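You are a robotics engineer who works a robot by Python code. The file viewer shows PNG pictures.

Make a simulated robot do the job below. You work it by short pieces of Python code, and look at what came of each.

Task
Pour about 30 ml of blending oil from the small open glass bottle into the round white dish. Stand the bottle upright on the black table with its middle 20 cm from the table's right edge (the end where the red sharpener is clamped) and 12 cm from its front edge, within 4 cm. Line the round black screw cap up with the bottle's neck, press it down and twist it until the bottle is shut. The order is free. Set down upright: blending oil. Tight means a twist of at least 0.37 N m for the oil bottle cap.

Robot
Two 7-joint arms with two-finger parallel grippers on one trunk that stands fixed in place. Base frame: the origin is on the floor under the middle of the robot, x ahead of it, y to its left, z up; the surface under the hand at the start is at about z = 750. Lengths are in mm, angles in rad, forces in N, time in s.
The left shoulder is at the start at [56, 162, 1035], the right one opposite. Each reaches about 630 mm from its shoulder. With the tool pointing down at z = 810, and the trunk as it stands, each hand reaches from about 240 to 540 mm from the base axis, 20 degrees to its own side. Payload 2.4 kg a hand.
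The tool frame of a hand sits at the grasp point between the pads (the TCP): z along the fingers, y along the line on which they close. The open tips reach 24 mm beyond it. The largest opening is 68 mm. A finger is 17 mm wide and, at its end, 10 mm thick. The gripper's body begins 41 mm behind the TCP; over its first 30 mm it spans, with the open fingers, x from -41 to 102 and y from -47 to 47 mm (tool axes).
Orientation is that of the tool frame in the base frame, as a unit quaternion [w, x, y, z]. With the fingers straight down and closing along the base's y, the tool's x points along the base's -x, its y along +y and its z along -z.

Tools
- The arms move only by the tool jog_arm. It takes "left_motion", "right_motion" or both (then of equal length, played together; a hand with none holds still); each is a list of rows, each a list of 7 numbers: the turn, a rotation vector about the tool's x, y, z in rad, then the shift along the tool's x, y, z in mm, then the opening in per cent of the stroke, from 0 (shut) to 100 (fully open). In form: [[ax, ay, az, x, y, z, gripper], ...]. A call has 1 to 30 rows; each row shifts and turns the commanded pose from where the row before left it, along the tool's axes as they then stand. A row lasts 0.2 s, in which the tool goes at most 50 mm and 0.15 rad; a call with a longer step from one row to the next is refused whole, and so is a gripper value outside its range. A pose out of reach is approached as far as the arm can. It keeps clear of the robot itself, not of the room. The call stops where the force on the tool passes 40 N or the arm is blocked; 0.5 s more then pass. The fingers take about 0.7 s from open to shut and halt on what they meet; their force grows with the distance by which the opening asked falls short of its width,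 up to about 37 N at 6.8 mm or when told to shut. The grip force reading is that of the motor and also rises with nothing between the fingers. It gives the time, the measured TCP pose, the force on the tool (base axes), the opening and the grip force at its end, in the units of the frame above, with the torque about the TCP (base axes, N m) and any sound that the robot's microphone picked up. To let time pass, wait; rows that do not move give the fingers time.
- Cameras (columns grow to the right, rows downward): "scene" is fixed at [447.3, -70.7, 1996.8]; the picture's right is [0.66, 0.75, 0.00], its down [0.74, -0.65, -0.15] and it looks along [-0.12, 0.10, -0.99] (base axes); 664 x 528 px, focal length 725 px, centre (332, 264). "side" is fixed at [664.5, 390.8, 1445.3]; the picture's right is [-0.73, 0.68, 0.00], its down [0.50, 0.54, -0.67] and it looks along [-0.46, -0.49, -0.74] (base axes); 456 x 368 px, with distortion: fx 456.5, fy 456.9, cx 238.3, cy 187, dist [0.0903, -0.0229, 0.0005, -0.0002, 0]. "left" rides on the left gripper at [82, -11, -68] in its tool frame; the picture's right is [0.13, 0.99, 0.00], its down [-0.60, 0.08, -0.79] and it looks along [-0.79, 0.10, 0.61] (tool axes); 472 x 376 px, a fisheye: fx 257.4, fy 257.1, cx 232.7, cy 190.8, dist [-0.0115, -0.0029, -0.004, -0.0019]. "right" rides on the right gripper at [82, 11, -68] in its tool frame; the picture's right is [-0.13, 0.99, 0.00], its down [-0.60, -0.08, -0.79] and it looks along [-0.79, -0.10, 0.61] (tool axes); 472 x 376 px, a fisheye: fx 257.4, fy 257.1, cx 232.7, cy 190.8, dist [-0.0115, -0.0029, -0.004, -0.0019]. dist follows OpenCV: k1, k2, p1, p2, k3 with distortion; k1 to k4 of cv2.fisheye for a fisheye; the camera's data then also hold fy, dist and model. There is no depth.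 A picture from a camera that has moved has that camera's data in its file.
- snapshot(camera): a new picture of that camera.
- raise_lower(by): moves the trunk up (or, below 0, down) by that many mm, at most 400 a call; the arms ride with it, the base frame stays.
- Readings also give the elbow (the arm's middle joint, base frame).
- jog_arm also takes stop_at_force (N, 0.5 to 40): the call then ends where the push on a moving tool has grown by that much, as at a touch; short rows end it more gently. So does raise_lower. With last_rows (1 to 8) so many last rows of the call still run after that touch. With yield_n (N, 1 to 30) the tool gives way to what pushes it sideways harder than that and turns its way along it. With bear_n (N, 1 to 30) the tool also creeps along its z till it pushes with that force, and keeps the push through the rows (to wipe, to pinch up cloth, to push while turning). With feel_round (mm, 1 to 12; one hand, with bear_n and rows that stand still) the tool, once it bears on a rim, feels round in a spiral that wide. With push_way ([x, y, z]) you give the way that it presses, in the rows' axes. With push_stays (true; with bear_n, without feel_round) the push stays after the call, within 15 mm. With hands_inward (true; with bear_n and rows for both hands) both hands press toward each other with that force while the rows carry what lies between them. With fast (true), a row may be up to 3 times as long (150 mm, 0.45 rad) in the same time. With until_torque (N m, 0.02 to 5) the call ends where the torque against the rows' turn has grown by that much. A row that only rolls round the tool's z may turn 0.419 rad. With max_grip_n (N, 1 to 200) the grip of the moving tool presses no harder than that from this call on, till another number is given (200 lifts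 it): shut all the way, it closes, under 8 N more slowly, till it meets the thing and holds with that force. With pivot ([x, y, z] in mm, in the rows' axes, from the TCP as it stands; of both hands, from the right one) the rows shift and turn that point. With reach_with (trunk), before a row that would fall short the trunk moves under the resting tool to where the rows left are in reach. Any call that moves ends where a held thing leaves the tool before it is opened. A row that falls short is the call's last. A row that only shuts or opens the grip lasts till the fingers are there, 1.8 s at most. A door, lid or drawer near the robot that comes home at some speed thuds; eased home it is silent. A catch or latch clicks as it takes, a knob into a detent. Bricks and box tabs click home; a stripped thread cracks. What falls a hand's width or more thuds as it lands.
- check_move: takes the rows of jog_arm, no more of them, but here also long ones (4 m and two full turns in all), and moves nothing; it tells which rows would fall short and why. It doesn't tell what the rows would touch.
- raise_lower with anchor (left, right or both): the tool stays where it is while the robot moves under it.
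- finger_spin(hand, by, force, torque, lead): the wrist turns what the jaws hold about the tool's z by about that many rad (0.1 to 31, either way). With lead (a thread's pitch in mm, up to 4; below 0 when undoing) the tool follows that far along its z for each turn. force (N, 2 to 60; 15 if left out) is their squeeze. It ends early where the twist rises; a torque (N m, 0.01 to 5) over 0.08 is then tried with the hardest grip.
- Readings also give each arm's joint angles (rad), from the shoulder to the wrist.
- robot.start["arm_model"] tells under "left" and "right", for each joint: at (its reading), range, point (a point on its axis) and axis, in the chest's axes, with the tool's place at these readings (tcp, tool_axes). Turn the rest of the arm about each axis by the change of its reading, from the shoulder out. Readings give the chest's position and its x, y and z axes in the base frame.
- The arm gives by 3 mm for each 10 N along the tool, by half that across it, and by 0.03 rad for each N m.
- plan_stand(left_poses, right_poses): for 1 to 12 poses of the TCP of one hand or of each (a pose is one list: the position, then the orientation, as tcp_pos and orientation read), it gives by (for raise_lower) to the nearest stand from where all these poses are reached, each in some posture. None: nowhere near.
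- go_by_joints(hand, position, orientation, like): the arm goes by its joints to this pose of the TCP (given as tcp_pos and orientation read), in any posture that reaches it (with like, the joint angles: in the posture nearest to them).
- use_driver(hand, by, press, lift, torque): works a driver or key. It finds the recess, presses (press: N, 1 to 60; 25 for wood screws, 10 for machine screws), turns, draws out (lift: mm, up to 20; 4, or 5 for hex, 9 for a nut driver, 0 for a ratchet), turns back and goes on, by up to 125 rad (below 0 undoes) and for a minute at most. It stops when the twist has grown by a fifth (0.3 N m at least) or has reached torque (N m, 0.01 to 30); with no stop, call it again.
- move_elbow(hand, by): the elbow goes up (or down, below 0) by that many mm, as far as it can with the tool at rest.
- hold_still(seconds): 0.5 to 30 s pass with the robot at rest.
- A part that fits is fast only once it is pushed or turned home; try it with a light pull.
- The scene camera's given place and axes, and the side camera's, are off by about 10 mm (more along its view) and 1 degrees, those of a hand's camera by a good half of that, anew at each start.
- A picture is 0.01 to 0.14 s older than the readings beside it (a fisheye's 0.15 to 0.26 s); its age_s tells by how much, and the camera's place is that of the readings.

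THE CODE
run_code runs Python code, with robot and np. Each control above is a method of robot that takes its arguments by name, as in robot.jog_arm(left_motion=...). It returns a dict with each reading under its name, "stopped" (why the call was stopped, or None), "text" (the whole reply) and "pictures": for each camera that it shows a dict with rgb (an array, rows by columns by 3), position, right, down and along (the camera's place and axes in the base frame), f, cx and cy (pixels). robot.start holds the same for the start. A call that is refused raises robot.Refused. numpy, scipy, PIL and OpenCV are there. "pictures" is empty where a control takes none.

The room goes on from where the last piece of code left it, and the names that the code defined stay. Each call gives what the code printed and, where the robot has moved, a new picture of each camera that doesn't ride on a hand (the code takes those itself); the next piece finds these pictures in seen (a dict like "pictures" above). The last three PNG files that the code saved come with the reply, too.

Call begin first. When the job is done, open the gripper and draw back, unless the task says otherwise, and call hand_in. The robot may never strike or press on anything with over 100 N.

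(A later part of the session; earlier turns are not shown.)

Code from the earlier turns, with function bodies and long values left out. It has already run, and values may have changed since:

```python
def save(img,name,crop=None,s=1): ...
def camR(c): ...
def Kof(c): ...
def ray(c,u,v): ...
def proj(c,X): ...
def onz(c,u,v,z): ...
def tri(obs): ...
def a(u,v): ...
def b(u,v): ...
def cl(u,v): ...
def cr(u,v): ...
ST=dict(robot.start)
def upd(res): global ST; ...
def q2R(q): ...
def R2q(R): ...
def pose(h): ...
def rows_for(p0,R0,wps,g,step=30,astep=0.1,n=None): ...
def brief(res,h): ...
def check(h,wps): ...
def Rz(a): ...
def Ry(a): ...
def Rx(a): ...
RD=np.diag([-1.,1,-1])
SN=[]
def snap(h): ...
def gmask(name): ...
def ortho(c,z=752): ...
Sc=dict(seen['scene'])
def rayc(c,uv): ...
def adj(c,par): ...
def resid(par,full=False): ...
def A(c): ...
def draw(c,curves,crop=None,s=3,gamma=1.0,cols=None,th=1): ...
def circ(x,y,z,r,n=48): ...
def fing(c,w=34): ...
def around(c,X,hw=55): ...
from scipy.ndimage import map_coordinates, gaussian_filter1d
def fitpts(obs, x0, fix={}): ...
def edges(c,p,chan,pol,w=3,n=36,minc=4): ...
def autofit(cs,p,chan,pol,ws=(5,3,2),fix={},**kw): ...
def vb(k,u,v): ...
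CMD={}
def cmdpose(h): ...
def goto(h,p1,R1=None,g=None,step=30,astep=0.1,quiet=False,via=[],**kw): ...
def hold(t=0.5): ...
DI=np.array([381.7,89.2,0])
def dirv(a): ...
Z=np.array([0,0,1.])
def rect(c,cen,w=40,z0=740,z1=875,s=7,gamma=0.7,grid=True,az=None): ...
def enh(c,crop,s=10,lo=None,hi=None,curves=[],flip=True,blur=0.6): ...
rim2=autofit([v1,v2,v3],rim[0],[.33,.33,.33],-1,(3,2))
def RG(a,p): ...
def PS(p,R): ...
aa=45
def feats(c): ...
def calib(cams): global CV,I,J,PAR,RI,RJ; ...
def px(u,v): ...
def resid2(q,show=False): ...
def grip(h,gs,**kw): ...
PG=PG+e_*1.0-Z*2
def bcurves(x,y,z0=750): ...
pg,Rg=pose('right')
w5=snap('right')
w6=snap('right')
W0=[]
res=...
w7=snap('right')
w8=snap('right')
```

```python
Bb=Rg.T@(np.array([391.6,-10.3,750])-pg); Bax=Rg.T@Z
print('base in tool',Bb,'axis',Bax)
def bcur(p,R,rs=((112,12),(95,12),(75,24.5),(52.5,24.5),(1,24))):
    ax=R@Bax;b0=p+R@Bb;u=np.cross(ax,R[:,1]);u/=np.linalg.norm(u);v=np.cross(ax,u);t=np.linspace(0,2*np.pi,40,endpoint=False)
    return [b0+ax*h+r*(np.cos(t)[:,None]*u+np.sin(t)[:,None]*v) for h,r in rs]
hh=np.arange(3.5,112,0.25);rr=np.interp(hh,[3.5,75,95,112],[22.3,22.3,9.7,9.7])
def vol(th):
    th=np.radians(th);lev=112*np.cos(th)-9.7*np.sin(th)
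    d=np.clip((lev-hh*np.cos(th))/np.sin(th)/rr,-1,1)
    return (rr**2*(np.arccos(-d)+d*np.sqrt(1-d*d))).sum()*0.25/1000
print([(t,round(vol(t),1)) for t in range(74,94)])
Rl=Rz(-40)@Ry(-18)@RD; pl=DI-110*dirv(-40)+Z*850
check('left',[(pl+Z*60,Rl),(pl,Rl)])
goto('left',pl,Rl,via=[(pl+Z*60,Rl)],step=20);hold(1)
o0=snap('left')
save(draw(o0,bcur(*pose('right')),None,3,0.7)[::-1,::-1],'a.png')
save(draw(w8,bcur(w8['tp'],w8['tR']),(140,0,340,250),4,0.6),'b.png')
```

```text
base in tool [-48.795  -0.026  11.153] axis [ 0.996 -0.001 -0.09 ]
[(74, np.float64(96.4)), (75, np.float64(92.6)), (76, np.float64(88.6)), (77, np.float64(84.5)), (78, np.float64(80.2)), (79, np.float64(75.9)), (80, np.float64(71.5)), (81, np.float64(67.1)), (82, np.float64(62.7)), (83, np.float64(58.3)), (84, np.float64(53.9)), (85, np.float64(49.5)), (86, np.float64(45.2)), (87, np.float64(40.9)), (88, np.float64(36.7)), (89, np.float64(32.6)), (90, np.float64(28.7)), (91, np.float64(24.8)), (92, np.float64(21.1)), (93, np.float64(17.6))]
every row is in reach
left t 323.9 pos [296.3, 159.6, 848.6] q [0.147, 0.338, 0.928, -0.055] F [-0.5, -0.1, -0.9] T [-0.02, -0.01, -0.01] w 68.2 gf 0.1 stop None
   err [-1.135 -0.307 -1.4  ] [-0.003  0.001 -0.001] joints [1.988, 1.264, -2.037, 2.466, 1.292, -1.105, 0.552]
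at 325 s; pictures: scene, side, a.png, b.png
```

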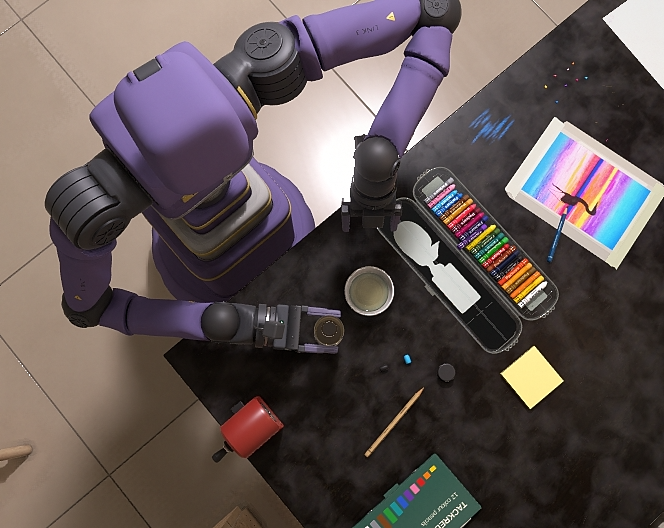

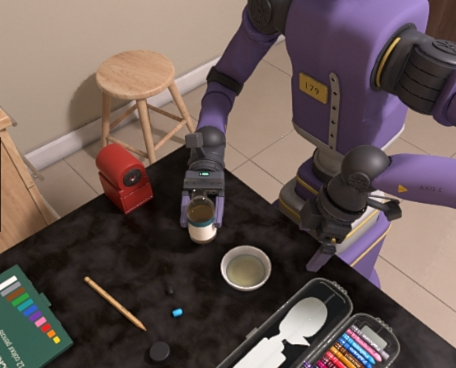

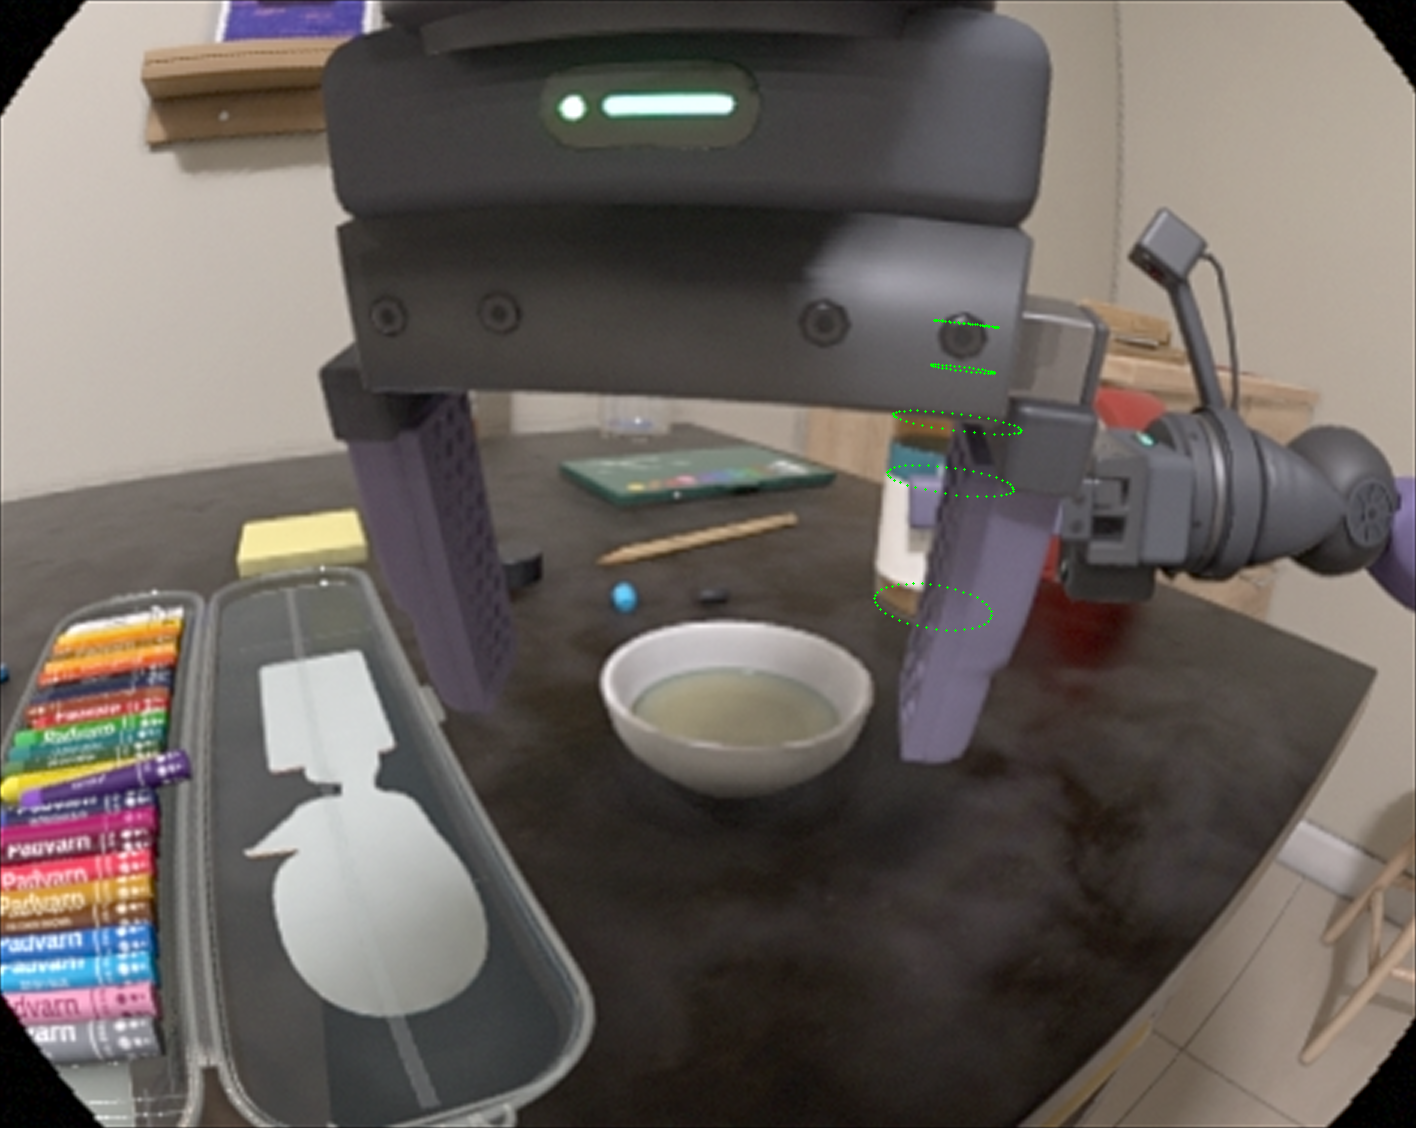

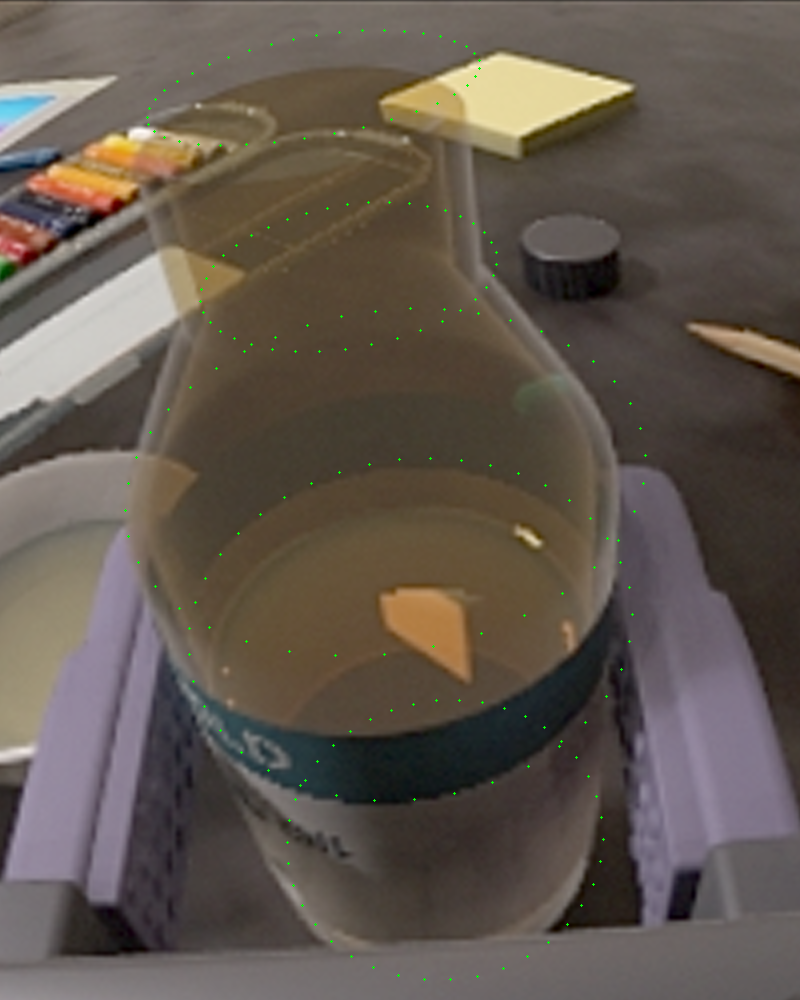

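```python
P0deg=np.degrees(np.arctan2(-Bax[2],Bax[0])); nB=np.array([-Bax[2],0,Bax[0]])
LIP=Bb+Bax*111+nB*10; ap=50
def pourpose(th,back,z,az=None):
    az=ap if az is None else az
    R=RG(az,P0deg+th);lip=DI-back*dirv(ap)+Z*z;return lip-R@LIP,R
def clear(p,R):
    hs=np.arange(0,113,3.);pts=np.vstack(bcur(p,R,[(h,np.interp(h,[0,76,95,112],[24.6,24.6,12,12])) for h in hs]))
    rho=np.hypot(pts[:,0]-DI[0],pts[:,1]-DI[1])
    d=np.hypot(np.maximum(abs(rho-41)-2,0),np.maximum(pts[:,2]-781,0));return round(d.min(),1),round(pts[:,2].min()-750,1)
def tilt():
    p,R=pose('right');return np.degrees(np.arccos((R@Bax)[2]))
def lipnow():
    p,R=pose('right');return p+R@LIP
PATH=[(0,75,900),(20,45,890),(40,22,868),(55,12,845),(68,8,825)]
for t in PATH+[(76,8,812),(80,8,808),(84,8,805),(88,8,803)]: print(t,pourpose(*t)[0],clear(*pourpose(*t)))
check('right',[pourpose(*t) for t in PATH+[(76,8,812),(80,8,808),(84,8,805),(88,8,803),(92,8,803)]])
def dlevel(c,z0=766,show=False):
    # far-side arc of the oil line and of the rim, same picture
    ca=A(c);im=np.asarray(c['rgb']).astype(float)[...,2];d=DI[:2]-ca['position'][:2];a0=np.arctan2(d[1],d[0]);out=[]
    zs=np.arange(760,786,0.1);rs=np.interp(zs,[760,766,773.5,780,786],[30.5,34.3,37.5,39.5,41]);pr=[]
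    for da in np.radians(np.r_[np.arange(-60,61,4)]):
        uv=proj(ca,np.c_[DI[0]+rs*np.cos(a0+da),DI[1]+rs*np.sin(a0+da),zs]);pr.append(map_coordinates(im,[uv[:,1],uv[:,0]],order=1))
    pr=np.array(pr);g=gaussian_filter1d(pr,4,axis=1,order=1)
    zl=zs[np.argmax(g[:,:185],axis=1)];zr=zs[170+np.argmin(g[:,170:],axis=1)]
    if show: print(zl,zr)
    return np.median(zl),np.median(zr)
print(dlevel(o0,show=True))
for t in PATH[:3]:
    goto('right',*pourpose(*t),step=8,astep=0.035);print('   tilt',tilt(),'lip',lipnow(),ST['right_elbow'])
hold(1);o1=snap('left');w9=snap('right')
save(np.hstack([draw(o1,bcur(*pose('right')),None,2,0.7)[::-1,::-1],draw(w9,[],None,2,0.7)]),'a.png')
```

```text
(0, 75, 900) [322.821  18.877 838.6  ] (np.float64(19.2), np.float64(39.0))
(20, 45, 890) [329.254  26.544 838.021] (np.float64(24.6), np.float64(30.7))
(40, 22, 868) [334.033  32.24  831.711] (np.float64(25.3), np.float64(23.6))
(55, 12, 845) [335.569  34.07  823.477] (np.float64(20.1), np.float64(19.4))
(68, 8, 825) [336.014  34.601 817.499] (np.float64(13.1), np.float64(19.9))
(76, 8, 812) [335.739  34.272 813.367] (np.float64(7.0), np.float64(21.0))
(80, 8, 808) [335.9    34.464 813.802] (np.float64(5.9), np.float64(24.3))
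(84, 8, 805) [336.259  34.892 815.208] (np.float64(5.7), np.float64(28.9))
(88, 8, 803) [336.815  35.555 817.565] (np.float64(6.2), np.float64(34.5))
every row is in reach
[766.7 766.4 766.4 766.5 766.6 766.6 766.7 766.3 766.5 766.2 766.5 766.7 766.5 764.5 767.  766.8 766.7 766.7 766.7 766.7 766.1 766.2 766.4 766.2
 765.8 766.1 765.8 766.2 766.  766.  765.9] [783.2 783.2 783.1 783.2 782.7 782.6 782.7 782.8 782.4 782.6 782.2 782.5 782.4 782.  781.8 781.7 781.7 781.7 781.6 781.6 781.7 782.  782.2 781.7
 782.  782.4 782.1 782.4 782.1 782.3 782.2]
(np.float64(766.4000000000015), np.float64(782.200000000005))
right t 327.0 pos [322.3, 20.4, 840.8] q [-0.285, 0.67, 0.311, 0.611] F [-0.2, -0.4, -2.2] T [0.01, 0.0, -0.01] w 46.2 gf 36.6 stop None
   err [-0.521  1.523  2.2  ] [ 0.     0.002 -0.002] joints [0.023, 0.447, -0.586, 2.244, -2.553, 0.4, -0.269]
   tilt 0.09325003136294038 lip [333.124  33.229 902.182] [49.7, -251.8, 814.5]
right t 329.5 pos [329.3, 28.0, 840.9] q [-0.227, 0.766, 0.356, 0.485] F [0.2, -0.3, -1.2] T [-0.05, 0.03, -0.03] w 46.2 gf 36.2 stop None
   err [0.046 1.456 2.879] [ 0.     0.003 -0.001] joints [0.169, 0.293, -0.564, 2.349, -2.716, 1.058, -0.096]
   tilt 20.092796471011816 lip [353.     56.143 892.82 ] [80.9, -215.9, 805.3]
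right t 331.9 pos [333.7, 32.7, 833.2] q [-0.162, 0.838, 0.392, 0.343] F [0.2, 0.1, -1.6] T [-0.02, -0.03, 0.01] w 46.2 gf 36.4 stop None
   err [-0.333  0.46   1.489] [-0.002  0.005  0.003] joints [0.422, 0.176, -0.642, 2.274, -2.735, 1.566, 0.028]
   tilt 40.249360797092784 lip [367.258  72.985 869.262] [139.3, -188.9, 815.5]
at 333 s; pictures: scene, side, a.png
```

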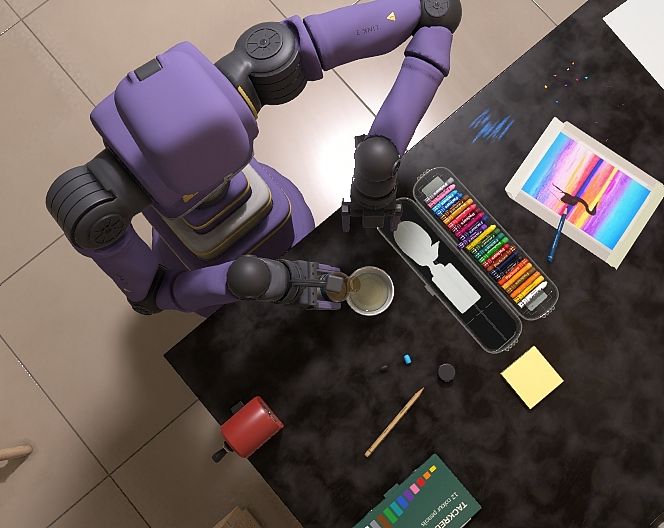

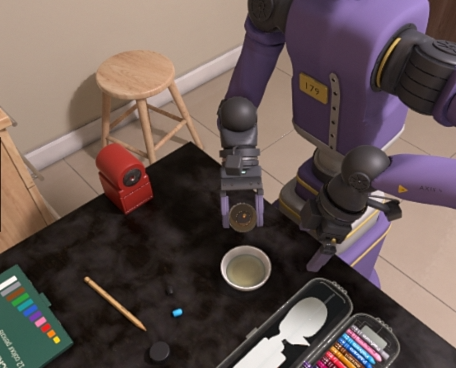

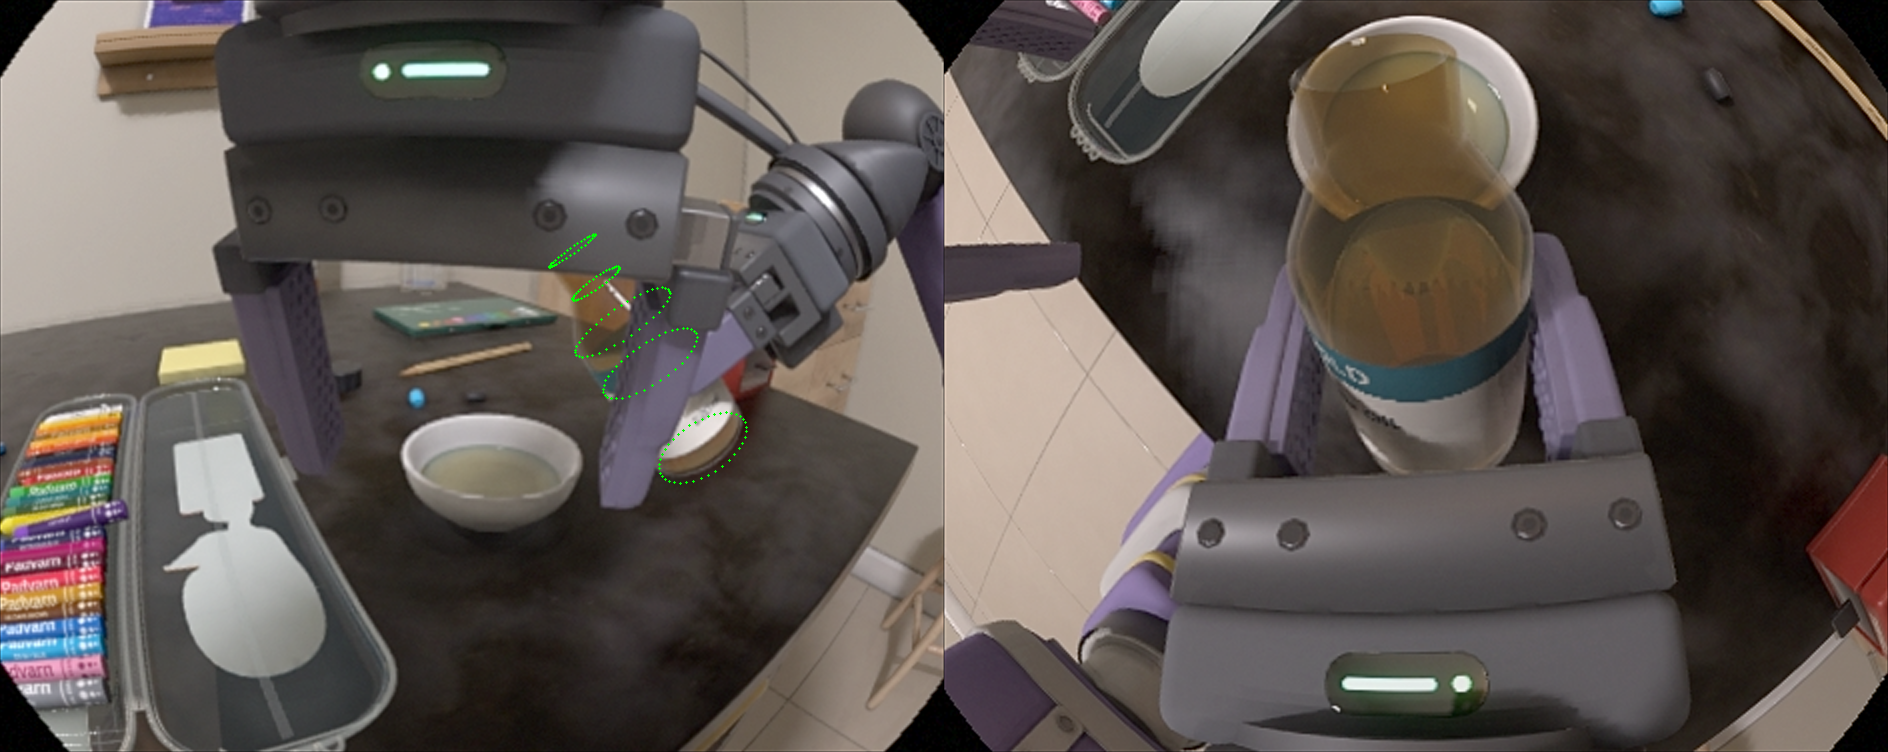

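```python
for by in (100,100):
    res=upd(robot.move_elbow(hand='right',by=by));brief(res,'right');print(res['right_elbow'],res['right_joint angles'],tilt(),lipnow())
    if res['stopped']:break
CMD.pop('right',None)
check('right',[pourpose(*t) for t in PATH[3:]+[(76,8,812),(80,8,808),(84,8,805),(88,8,803),(92,8,803)]])
```

```text
right t 334.2 pos [333.6, 32.8, 832.8] q [-0.162, 0.838, 0.391, 0.343] F [0.5, -0.6, -1.9] T [0.0, -0.01, -0.01] w 46.2 gf 36.5 stop None
[224.9, -274.4, 909.9] [1.033, 0.586, -1.286, 2.274, -2.569, 1.203, 0.695] 40.231166061637666 [367.237  73.004 868.878]
right t 335.5 pos [335.4, 33.6, 833.5] q [-0.162, 0.838, 0.392, 0.343] F [-0.8, 0.1, -1.3] T [-0.01, 0.0, -0.02] w 46.2 gf 36.2 stop None
[263.4, -271.2, 1005.9] [1.567, 0.583, -1.862, 2.26, -2.63, 0.93, 1.169] 40.249360797092784 [368.958  73.885 869.562]
every row is in reach
at 336 s; pictures: scene, side
```

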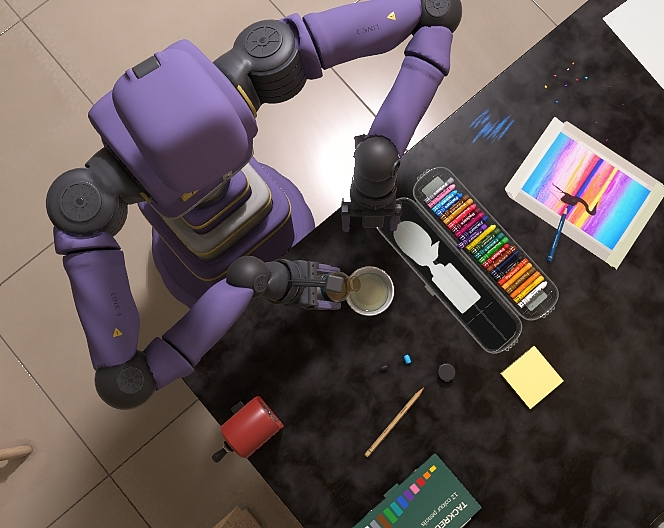

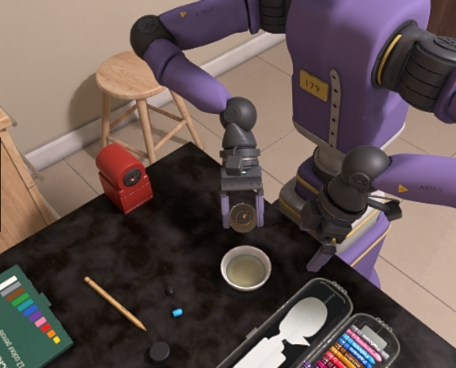

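```python
for t in PATH[3:]+[(72,8,820)]:
    goto('right',*pourpose(*t),step=5,astep=0.025);print('   tilt',tilt(),'lip',lipnow(),ST['right_elbow'],clear(*pose('right')))
hold(1);o1=snap('left');w9=snap('right');print(dlevel(o1))
save(np.hstack([draw(o1,[lipnow()[None],np.array([[DI[0],DI[1],766]])],(140,90,340,250),5,0.7,th=3)[::-1,::-1],draw(w9,[],(130,0,330,160),5,0.7)]),'a.png')
```

```text
right t 337.9 pos [334.9, 34.0, 824.4] q [-0.112, 0.876, 0.404, 0.237] F [0.6, -0.5, -1.4] T [-0.03, 0.02, -0.01] w 46.2 gf 36.2 stop None
   err [-0.669 -0.07   0.923] [ 0.011 -0.003 -0.007] joints [1.684, 0.456, -1.88, 2.135, -2.239, 0.991, 1.038]
   tilt 54.43575900619402 lip [373.585  79.431 846.512] [280.0, -245.0, 1028.9] (np.float64(21.1), np.float64(20.1))
right t 340.2 pos [335.4, 34.5, 817.9] q [-0.066, 0.897, 0.416, 0.135] F [0.5, 0.3, -1.6] T [-0.01, 0.02, 0.0] w 46.2 gf 36.4 stop None
   err [-0.614 -0.101  0.401] [ 0.01  -0.    -0.003] joints [1.742, 0.332, -1.892, 1.967, -1.908, 1.063, 0.873]
   tilt 67.55903273877648 lip [376.099  82.762 825.887] [288.5, -216.0, 1047.2] (np.float64(13.8), np.float64(20.0))
right t 341.2 pos [334.9, 34.2, 818.0] q [-0.048, 0.901, 0.418, 0.105] F [-0.5, -0.8, -2.5] T [0.01, -0.01, 0.0] w 46.2 gf 36.1 stop None
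   err [-0.877 -0.118  1.074] [ 0.005 -0.006 -0.004] joints [1.751, 0.293, -1.887, 1.913, -1.819, 1.107, 0.822]
   tilt 71.57839675564342 lip [375.859  82.772 821.542] [290.3, -207.6, 1048.4] (np.float64(13.0), np.float64(22.6))
(np.float64(766.4000000000015), np.float64(782.200000000005))
at 342 s; pictures: scene, side, a.png
```

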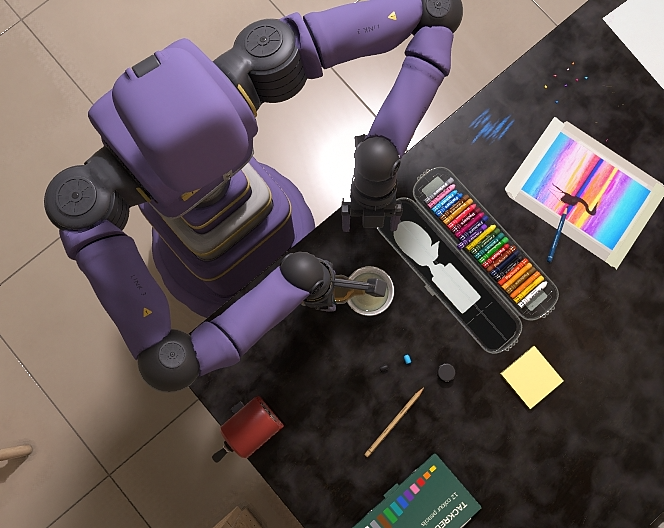

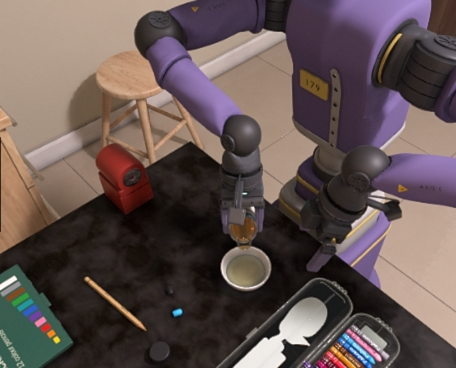

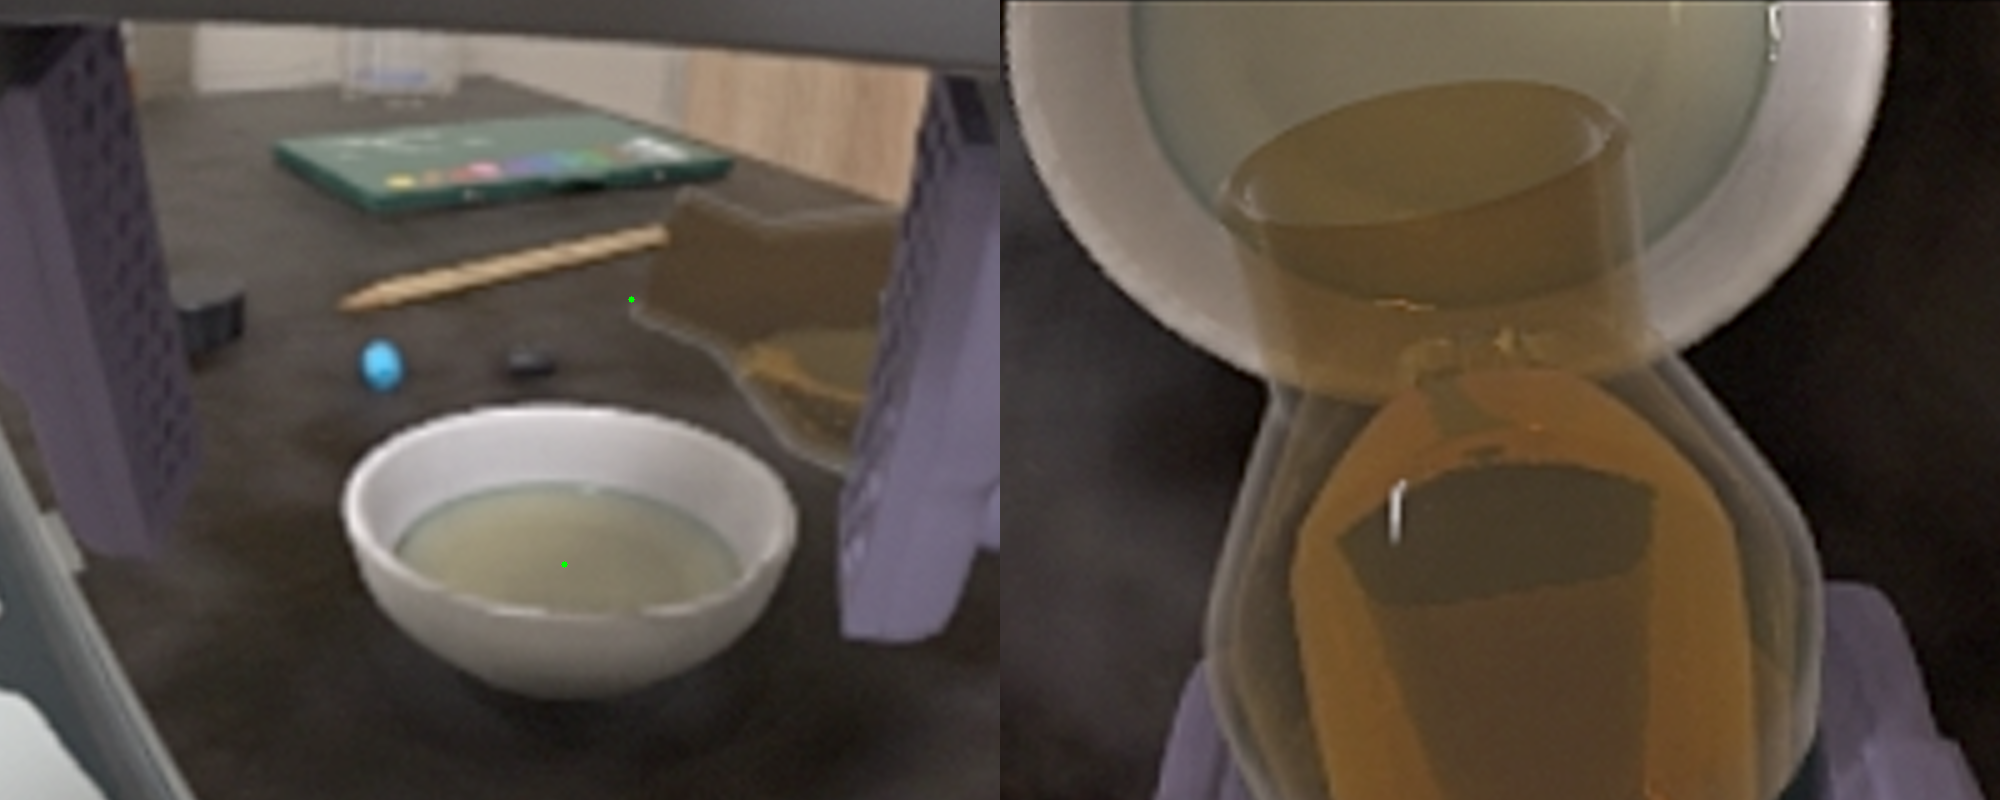

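```python
Z0=766.4
def dvol(z):
    zs=np.linspace(Z0,z,30);return float(np.trapezoid(np.pi*np.interp(zs,[760,766.4,773.9,780.4],[30.5,34.3,37.3,39.4])**2,zs)/1000)
def pp(th): return pourpose(th,6,np.interp(th,[68,72,76,80,84,88,92],[825,820,814,810,807,805,804]))
LOG=[];FR=[]
def meas():
    c=snap('left');SN.pop();z,zr=dlevel(c);v=dvol(z);LOG.append((ST['clock'],round(tilt(),1),round(z,2),round(zr,1),round(v,1)));FR.append(c);return v
def pour(th0,goal,thmax):
    th=th0;goto('right',*pp(th),step=3,astep=0.012,quiet=True);v=meas();vp=v;tp=ST['clock'];rate=0
    for i in range(60):
        hold(0.5);v=meas();rate=(v-vp)/max(ST['clock']-tp,0.3);vp=v;tp=ST['clock']
        if v+0.8*max(rate,0)>=goal: break
        if rate<1.5:
            if th>=thmax: break
            th+=1.0;goto('right',*pp(th),step=3,astep=0.012,quiet=True);v=meas()
            if v+0.8*max(rate,1)>=goal: break
            vp=v;tp=ST['clock']
    goto('right',*pp(70),step=8,astep=0.05,quiet=True);meas();hold(2);meas()
try:
    goto('right',*pp(77),step=3,astep=0.015);hold(0.5);v=meas()
    if v<2: pour(84,27.5,90)
    else: goto('right',*pp(70),step=8,astep=0.05)
except Exception as ex:
    print('ERR',ex);goto('right',*pp(70),step=8,astep=0.05)
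for l_ in LOG: print(l_)
idx=np.linspace(0,len(FR)-1,12).astype(int)
ims=[draw(FR[i],[],(160,105,290,225),3.6,0.7)[::-1,::-1] for i in idx]
save(np.vstack([np.hstack(ims[i:i+4]) for i in (0,4,8)]),'a.png')
```

```text
right t 343.8 pos [335.8, 34.7, 816.1] q [-0.032, 0.905, 0.42, 0.063] F [-0.2, 0.0, -1.8] T [-0.04, 0.0, -0.01] w 46.2 gf 36.0 stop None
   err [-1.246 -1.13   0.623] [ 0.007  0.001 -0.003] joints [1.749, 0.243, -1.878, 1.82, -1.709, 1.162, 0.744]
(344.4, np.float64(76.7), np.float64(766.5), np.float64(782.3), 0.4)
(346.8, np.float64(83.8), np.float64(767.7), np.float64(782.1), 4.9)
(347.6, np.float64(83.8), np.float64(768.2), np.float64(782.2), 6.8)
(348.5, np.float64(83.7), np.float64(768.9), np.float64(782.2), 9.5)
(349.3, np.float64(83.7), np.float64(769.1), np.float64(782.3), 10.3)
(350.3, np.float64(84.7), np.float64(769.5), np.float64(782.2), 11.9)
(351.2, np.float64(84.7), np.float64(769.8), np.float64(782.3), 13.1)
(352.4, np.float64(85.8), np.float64(770.7), np.float64(782.3), 16.7)
(353.2, np.float64(85.7), np.float64(770.9), np.float64(782.3), 17.5)
(354.4, np.float64(86.7), np.float64(771.6), np.float64(782.3), 20.4)
(355.2, np.float64(86.7), np.float64(771.9), np.float64(782.2), 21.7)
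(356.1, np.float64(86.7), np.float64(772.1), np.float64(782.2), 22.5)
(357.1, np.float64(87.9), np.float64(772.3), np.float64(782.3), 23.3)
(358.0, np.float64(87.7), np.float64(772.7), np.float64(782.3), 25.0)
(358.8, np.float64(87.7), np.float64(773.0), np.float64(782.2), 26.3)
(360.8, np.float64(69.8), np.float64(772.5), np.float64(782.3), 24.2)
(363.1, np.float64(69.9), np.float64(772.4), np.float64(782.2), 23.8)
at 363 s; pictures: scene, side, a.png
```

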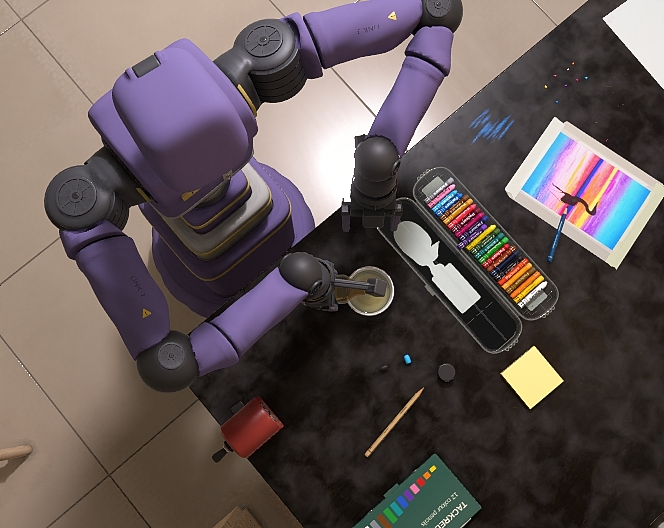

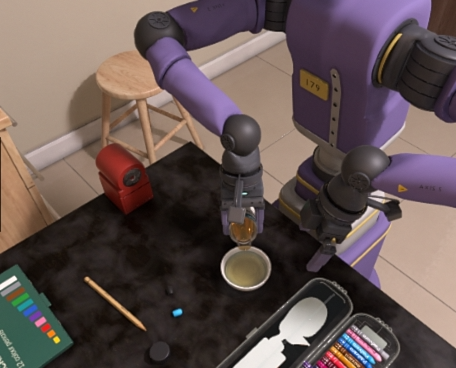

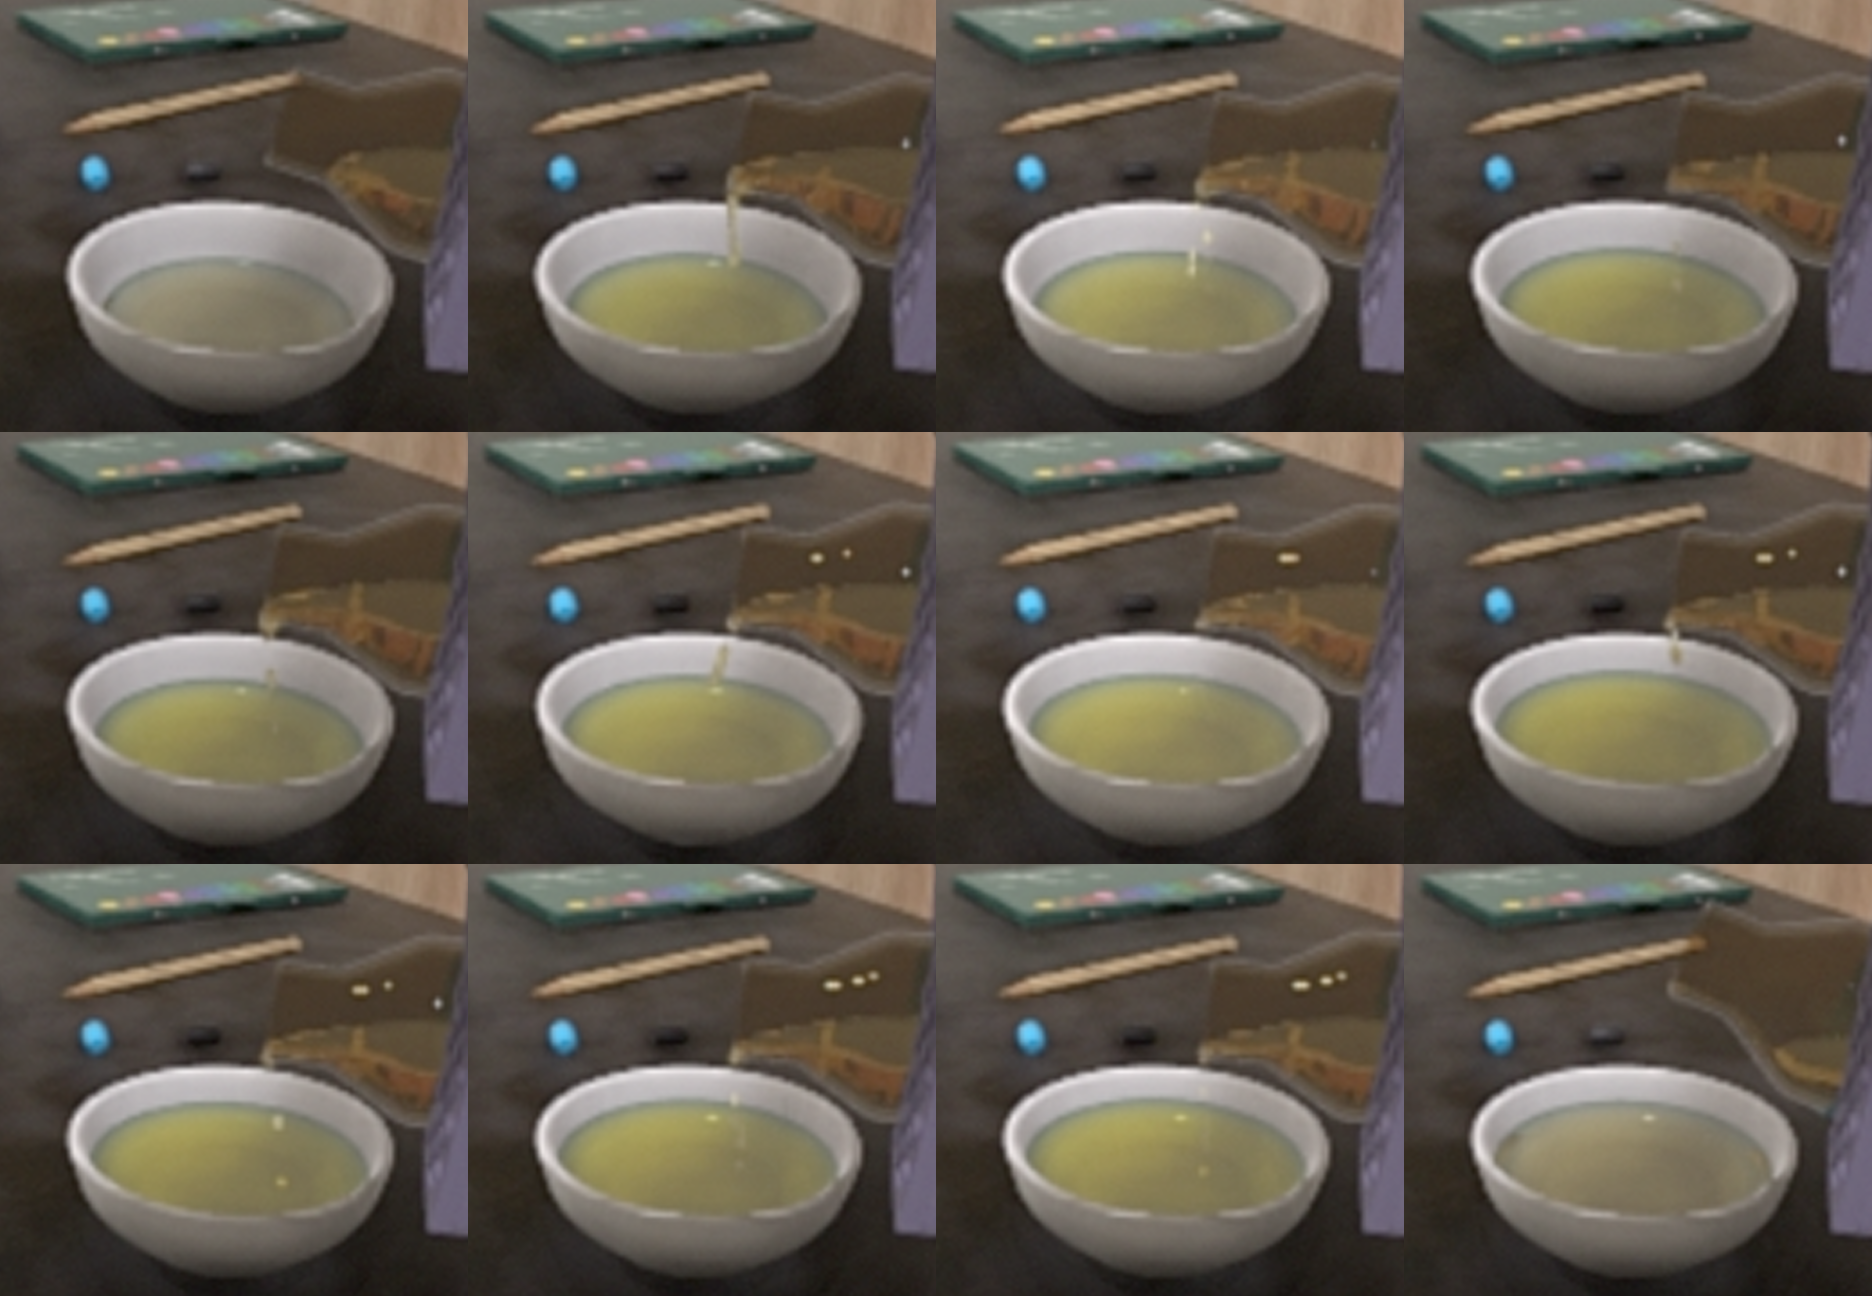

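```python
W1=[hold(30)['right_mean force'] for i in range(6)]
print(W1,np.mean(W1,0));dW=1.488+np.mean(W1,0)[2];print('g',dW/9.81*1000,'ml at .92',dW/9.81*1000/0.92)
meas();print(LOG[-1],dlevel(FR[-1],show=True))
for c,z,r in((o0,766.4,34.3),(FR[-1],772.4,36.8)):
    obs=[o for o in edges(c,[DI[0],DI[1],z,r],[0,0,1],1,2.5,n=90) if (onz(A(c),o[1],o[2],z)-DI)@dirv(-40)>-3]
    print(fitpts(obs,[DI[0],DI[1],z,r],{0:rim2[0][0]+1.5,1:rim2[0][1]}),len(obs))
save(np.hstack([draw(c,[],(175,110,285,180),8,0.8)[::-1,::-1] for c in (o0,FR[-1])]),'a.png')
```

```text
[[-0.02, 0.0, -1.29], [-0.05, 0.04, -1.3], [-0.03, -0.03, -1.22], [-0.03, 0.0, -1.31], [-0.04, 0.02, -1.3], [0.02, -0.01, -1.34]] [-0.025  0.003 -1.293]
g 19.8436969079171 ml at .92 21.569235769475107
[772.7 772.7 772.9 772.7 772.7 772.7 772.3 772.6 772.5 773.  772.6 772.3 772.7 772.5 772.2 772.1 772.1 772.3 772.  772.1 772.2 772.4 772.6 772.2
 772.4 772.4 772.3 772.2 772.1 772.  772.3] [783.3 783.3 783.2 783.1 782.6 782.7 782.6 782.9 782.4 782.7 782.2 782.3 782.4 782.1 781.8 781.7 781.8 781.8 781.7 781.6 781.8 782.  782.2 781.8
 782.  782.4 782.1 782.5 781.8 782.3 782.3]
(543.1, np.float64(69.9), np.float64(772.4), np.float64(782.3), 23.8) (np.float64(772.4000000000028), np.float64(782.3000000000051))
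(array([381.721,  89.59 , 766.721,  34.148]), np.float64(0.6489645834684842)) 47
(array([381.721,  89.59 , 771.898,  38.097]), np.float64(0.5838360225126545)) 47
at 543 s; pictures: scene, side, a.png
```

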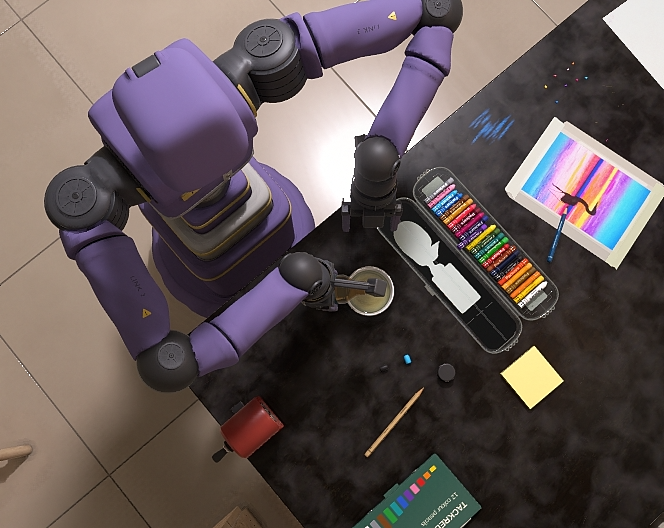

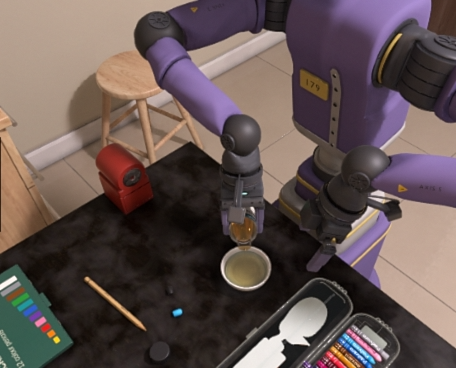

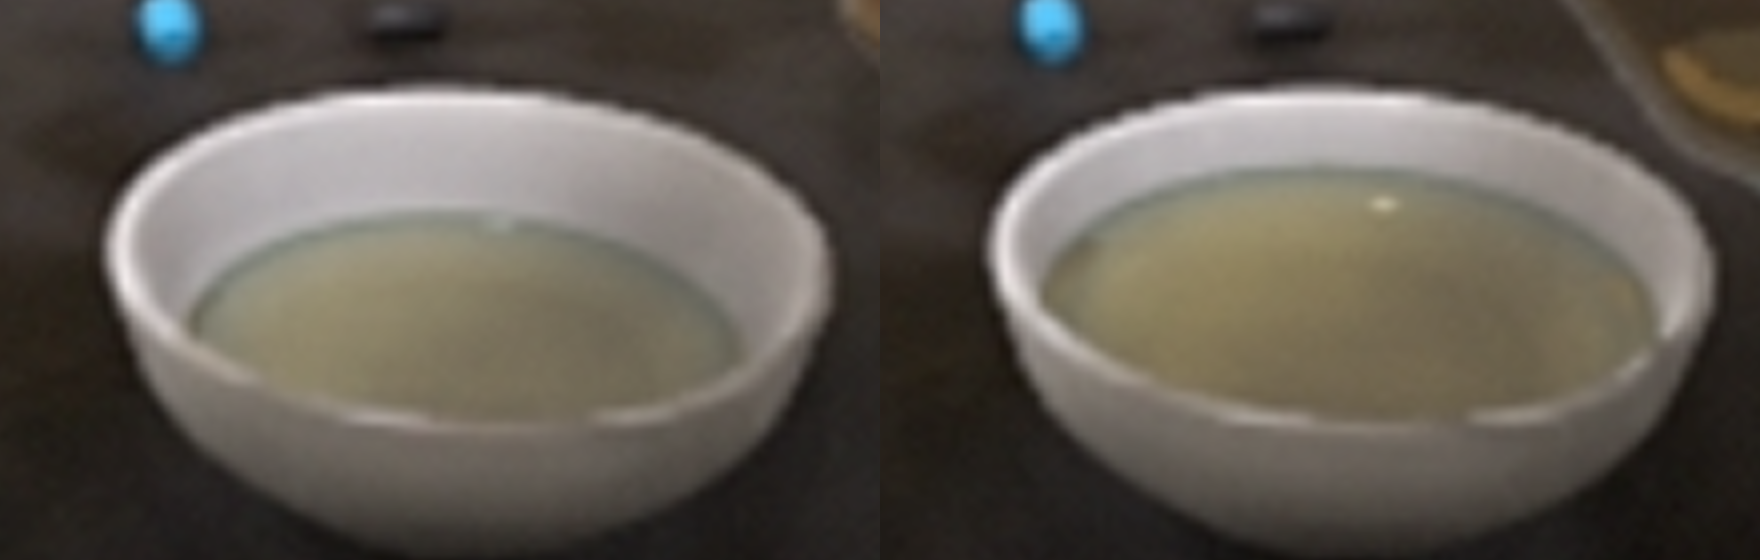

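```python
LOG=[];FR=[]
try:
    goto('right',*pp(83),step=3,astep=0.025,quiet=True);hold(0.5);meas()
    th=89.5;goto('right',*pp(th),step=3,astep=0.012,quiet=True);vp=meas();n=0
    for i in range(25):
        hold(0.5);v=meas();n+=1
        if v>=33.6: break
        if n>=4 and v-vp<0.5:
            if th>=91: break
            th+=0.5;n=0;goto('right',*pp(th),step=3,astep=0.012,quiet=True)
        vp=v
finally:
    goto('right',*pp(70),step=8,astep=0.05,quiet=True)
hold(3);meas()
for l_ in LOG: print([float(x) for x in l_])
W2=[hold(30)['right_mean force'] for i in range(6)]
print(W2,np.mean(W2,0));dW=1.488+np.mean(W2,0)[2];print('g',dW/9.81*1000,'ml at .92',dW/9.81*1000/0.92)
meas();c=FR[-1];z=773.6
obs=[o for o in edges(c,[DI[0],DI[1],z,38.3],[0,0,1],1,2,n=90) if (onz(A(c),o[1],o[2],z)-DI)@dirv(-40)>-3]
print(LOG[-1],fitpts(obs,[DI[0],DI[1],z,38],{0:rim2[0][0]+1.5,1:rim2[0][1]}),len(obs))
idx=np.linspace(0,len(FR)-1,8).astype(int)
ims=[draw(FR[i],[],(160,105,290,225),3.6,0.7)[::-1,::-1] for i in idx]
save(np.vstack([np.hstack(ims[i:i+4]) for i in (0,4)]),'a.png')
```

```text
[546.2, 82.8, 772.4, 782.2, 23.8]
[548.6, 89.5, 773.3, 782.2, 27.6]
[549.5, 89.5, 773.8, 782.2, 29.8]
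[550.3, 89.5, 774.2, 782.2, 31.5]
[551.2, 89.5, 774.6, 782.3, 33.3]
[552.0, 89.5, 774.7, 782.2, 33.7]
[557.2, 70.0, 773.7, 782.2, 29.3]
[[-0.03, -0.04, -1.18], [-0.03, -0.01, -1.28], [-0.01, 0.04, -1.22], [0.01, 0.0, -1.21], [-0.01, 0.0, -1.25], [-0.03, -0.01, -1.28]] [-0.017 -0.003 -1.237]
g 25.620115528372413 ml at .92 27.84795166127436
(737.2, np.float64(70.0), np.float64(773.7), np.float64(782.2), 29.3) (array([381.721,  89.59 , 773.296,  38.582]), np.float64(0.5190897649357546)) 47
at 737 s; pictures: scene, side, a.png
```

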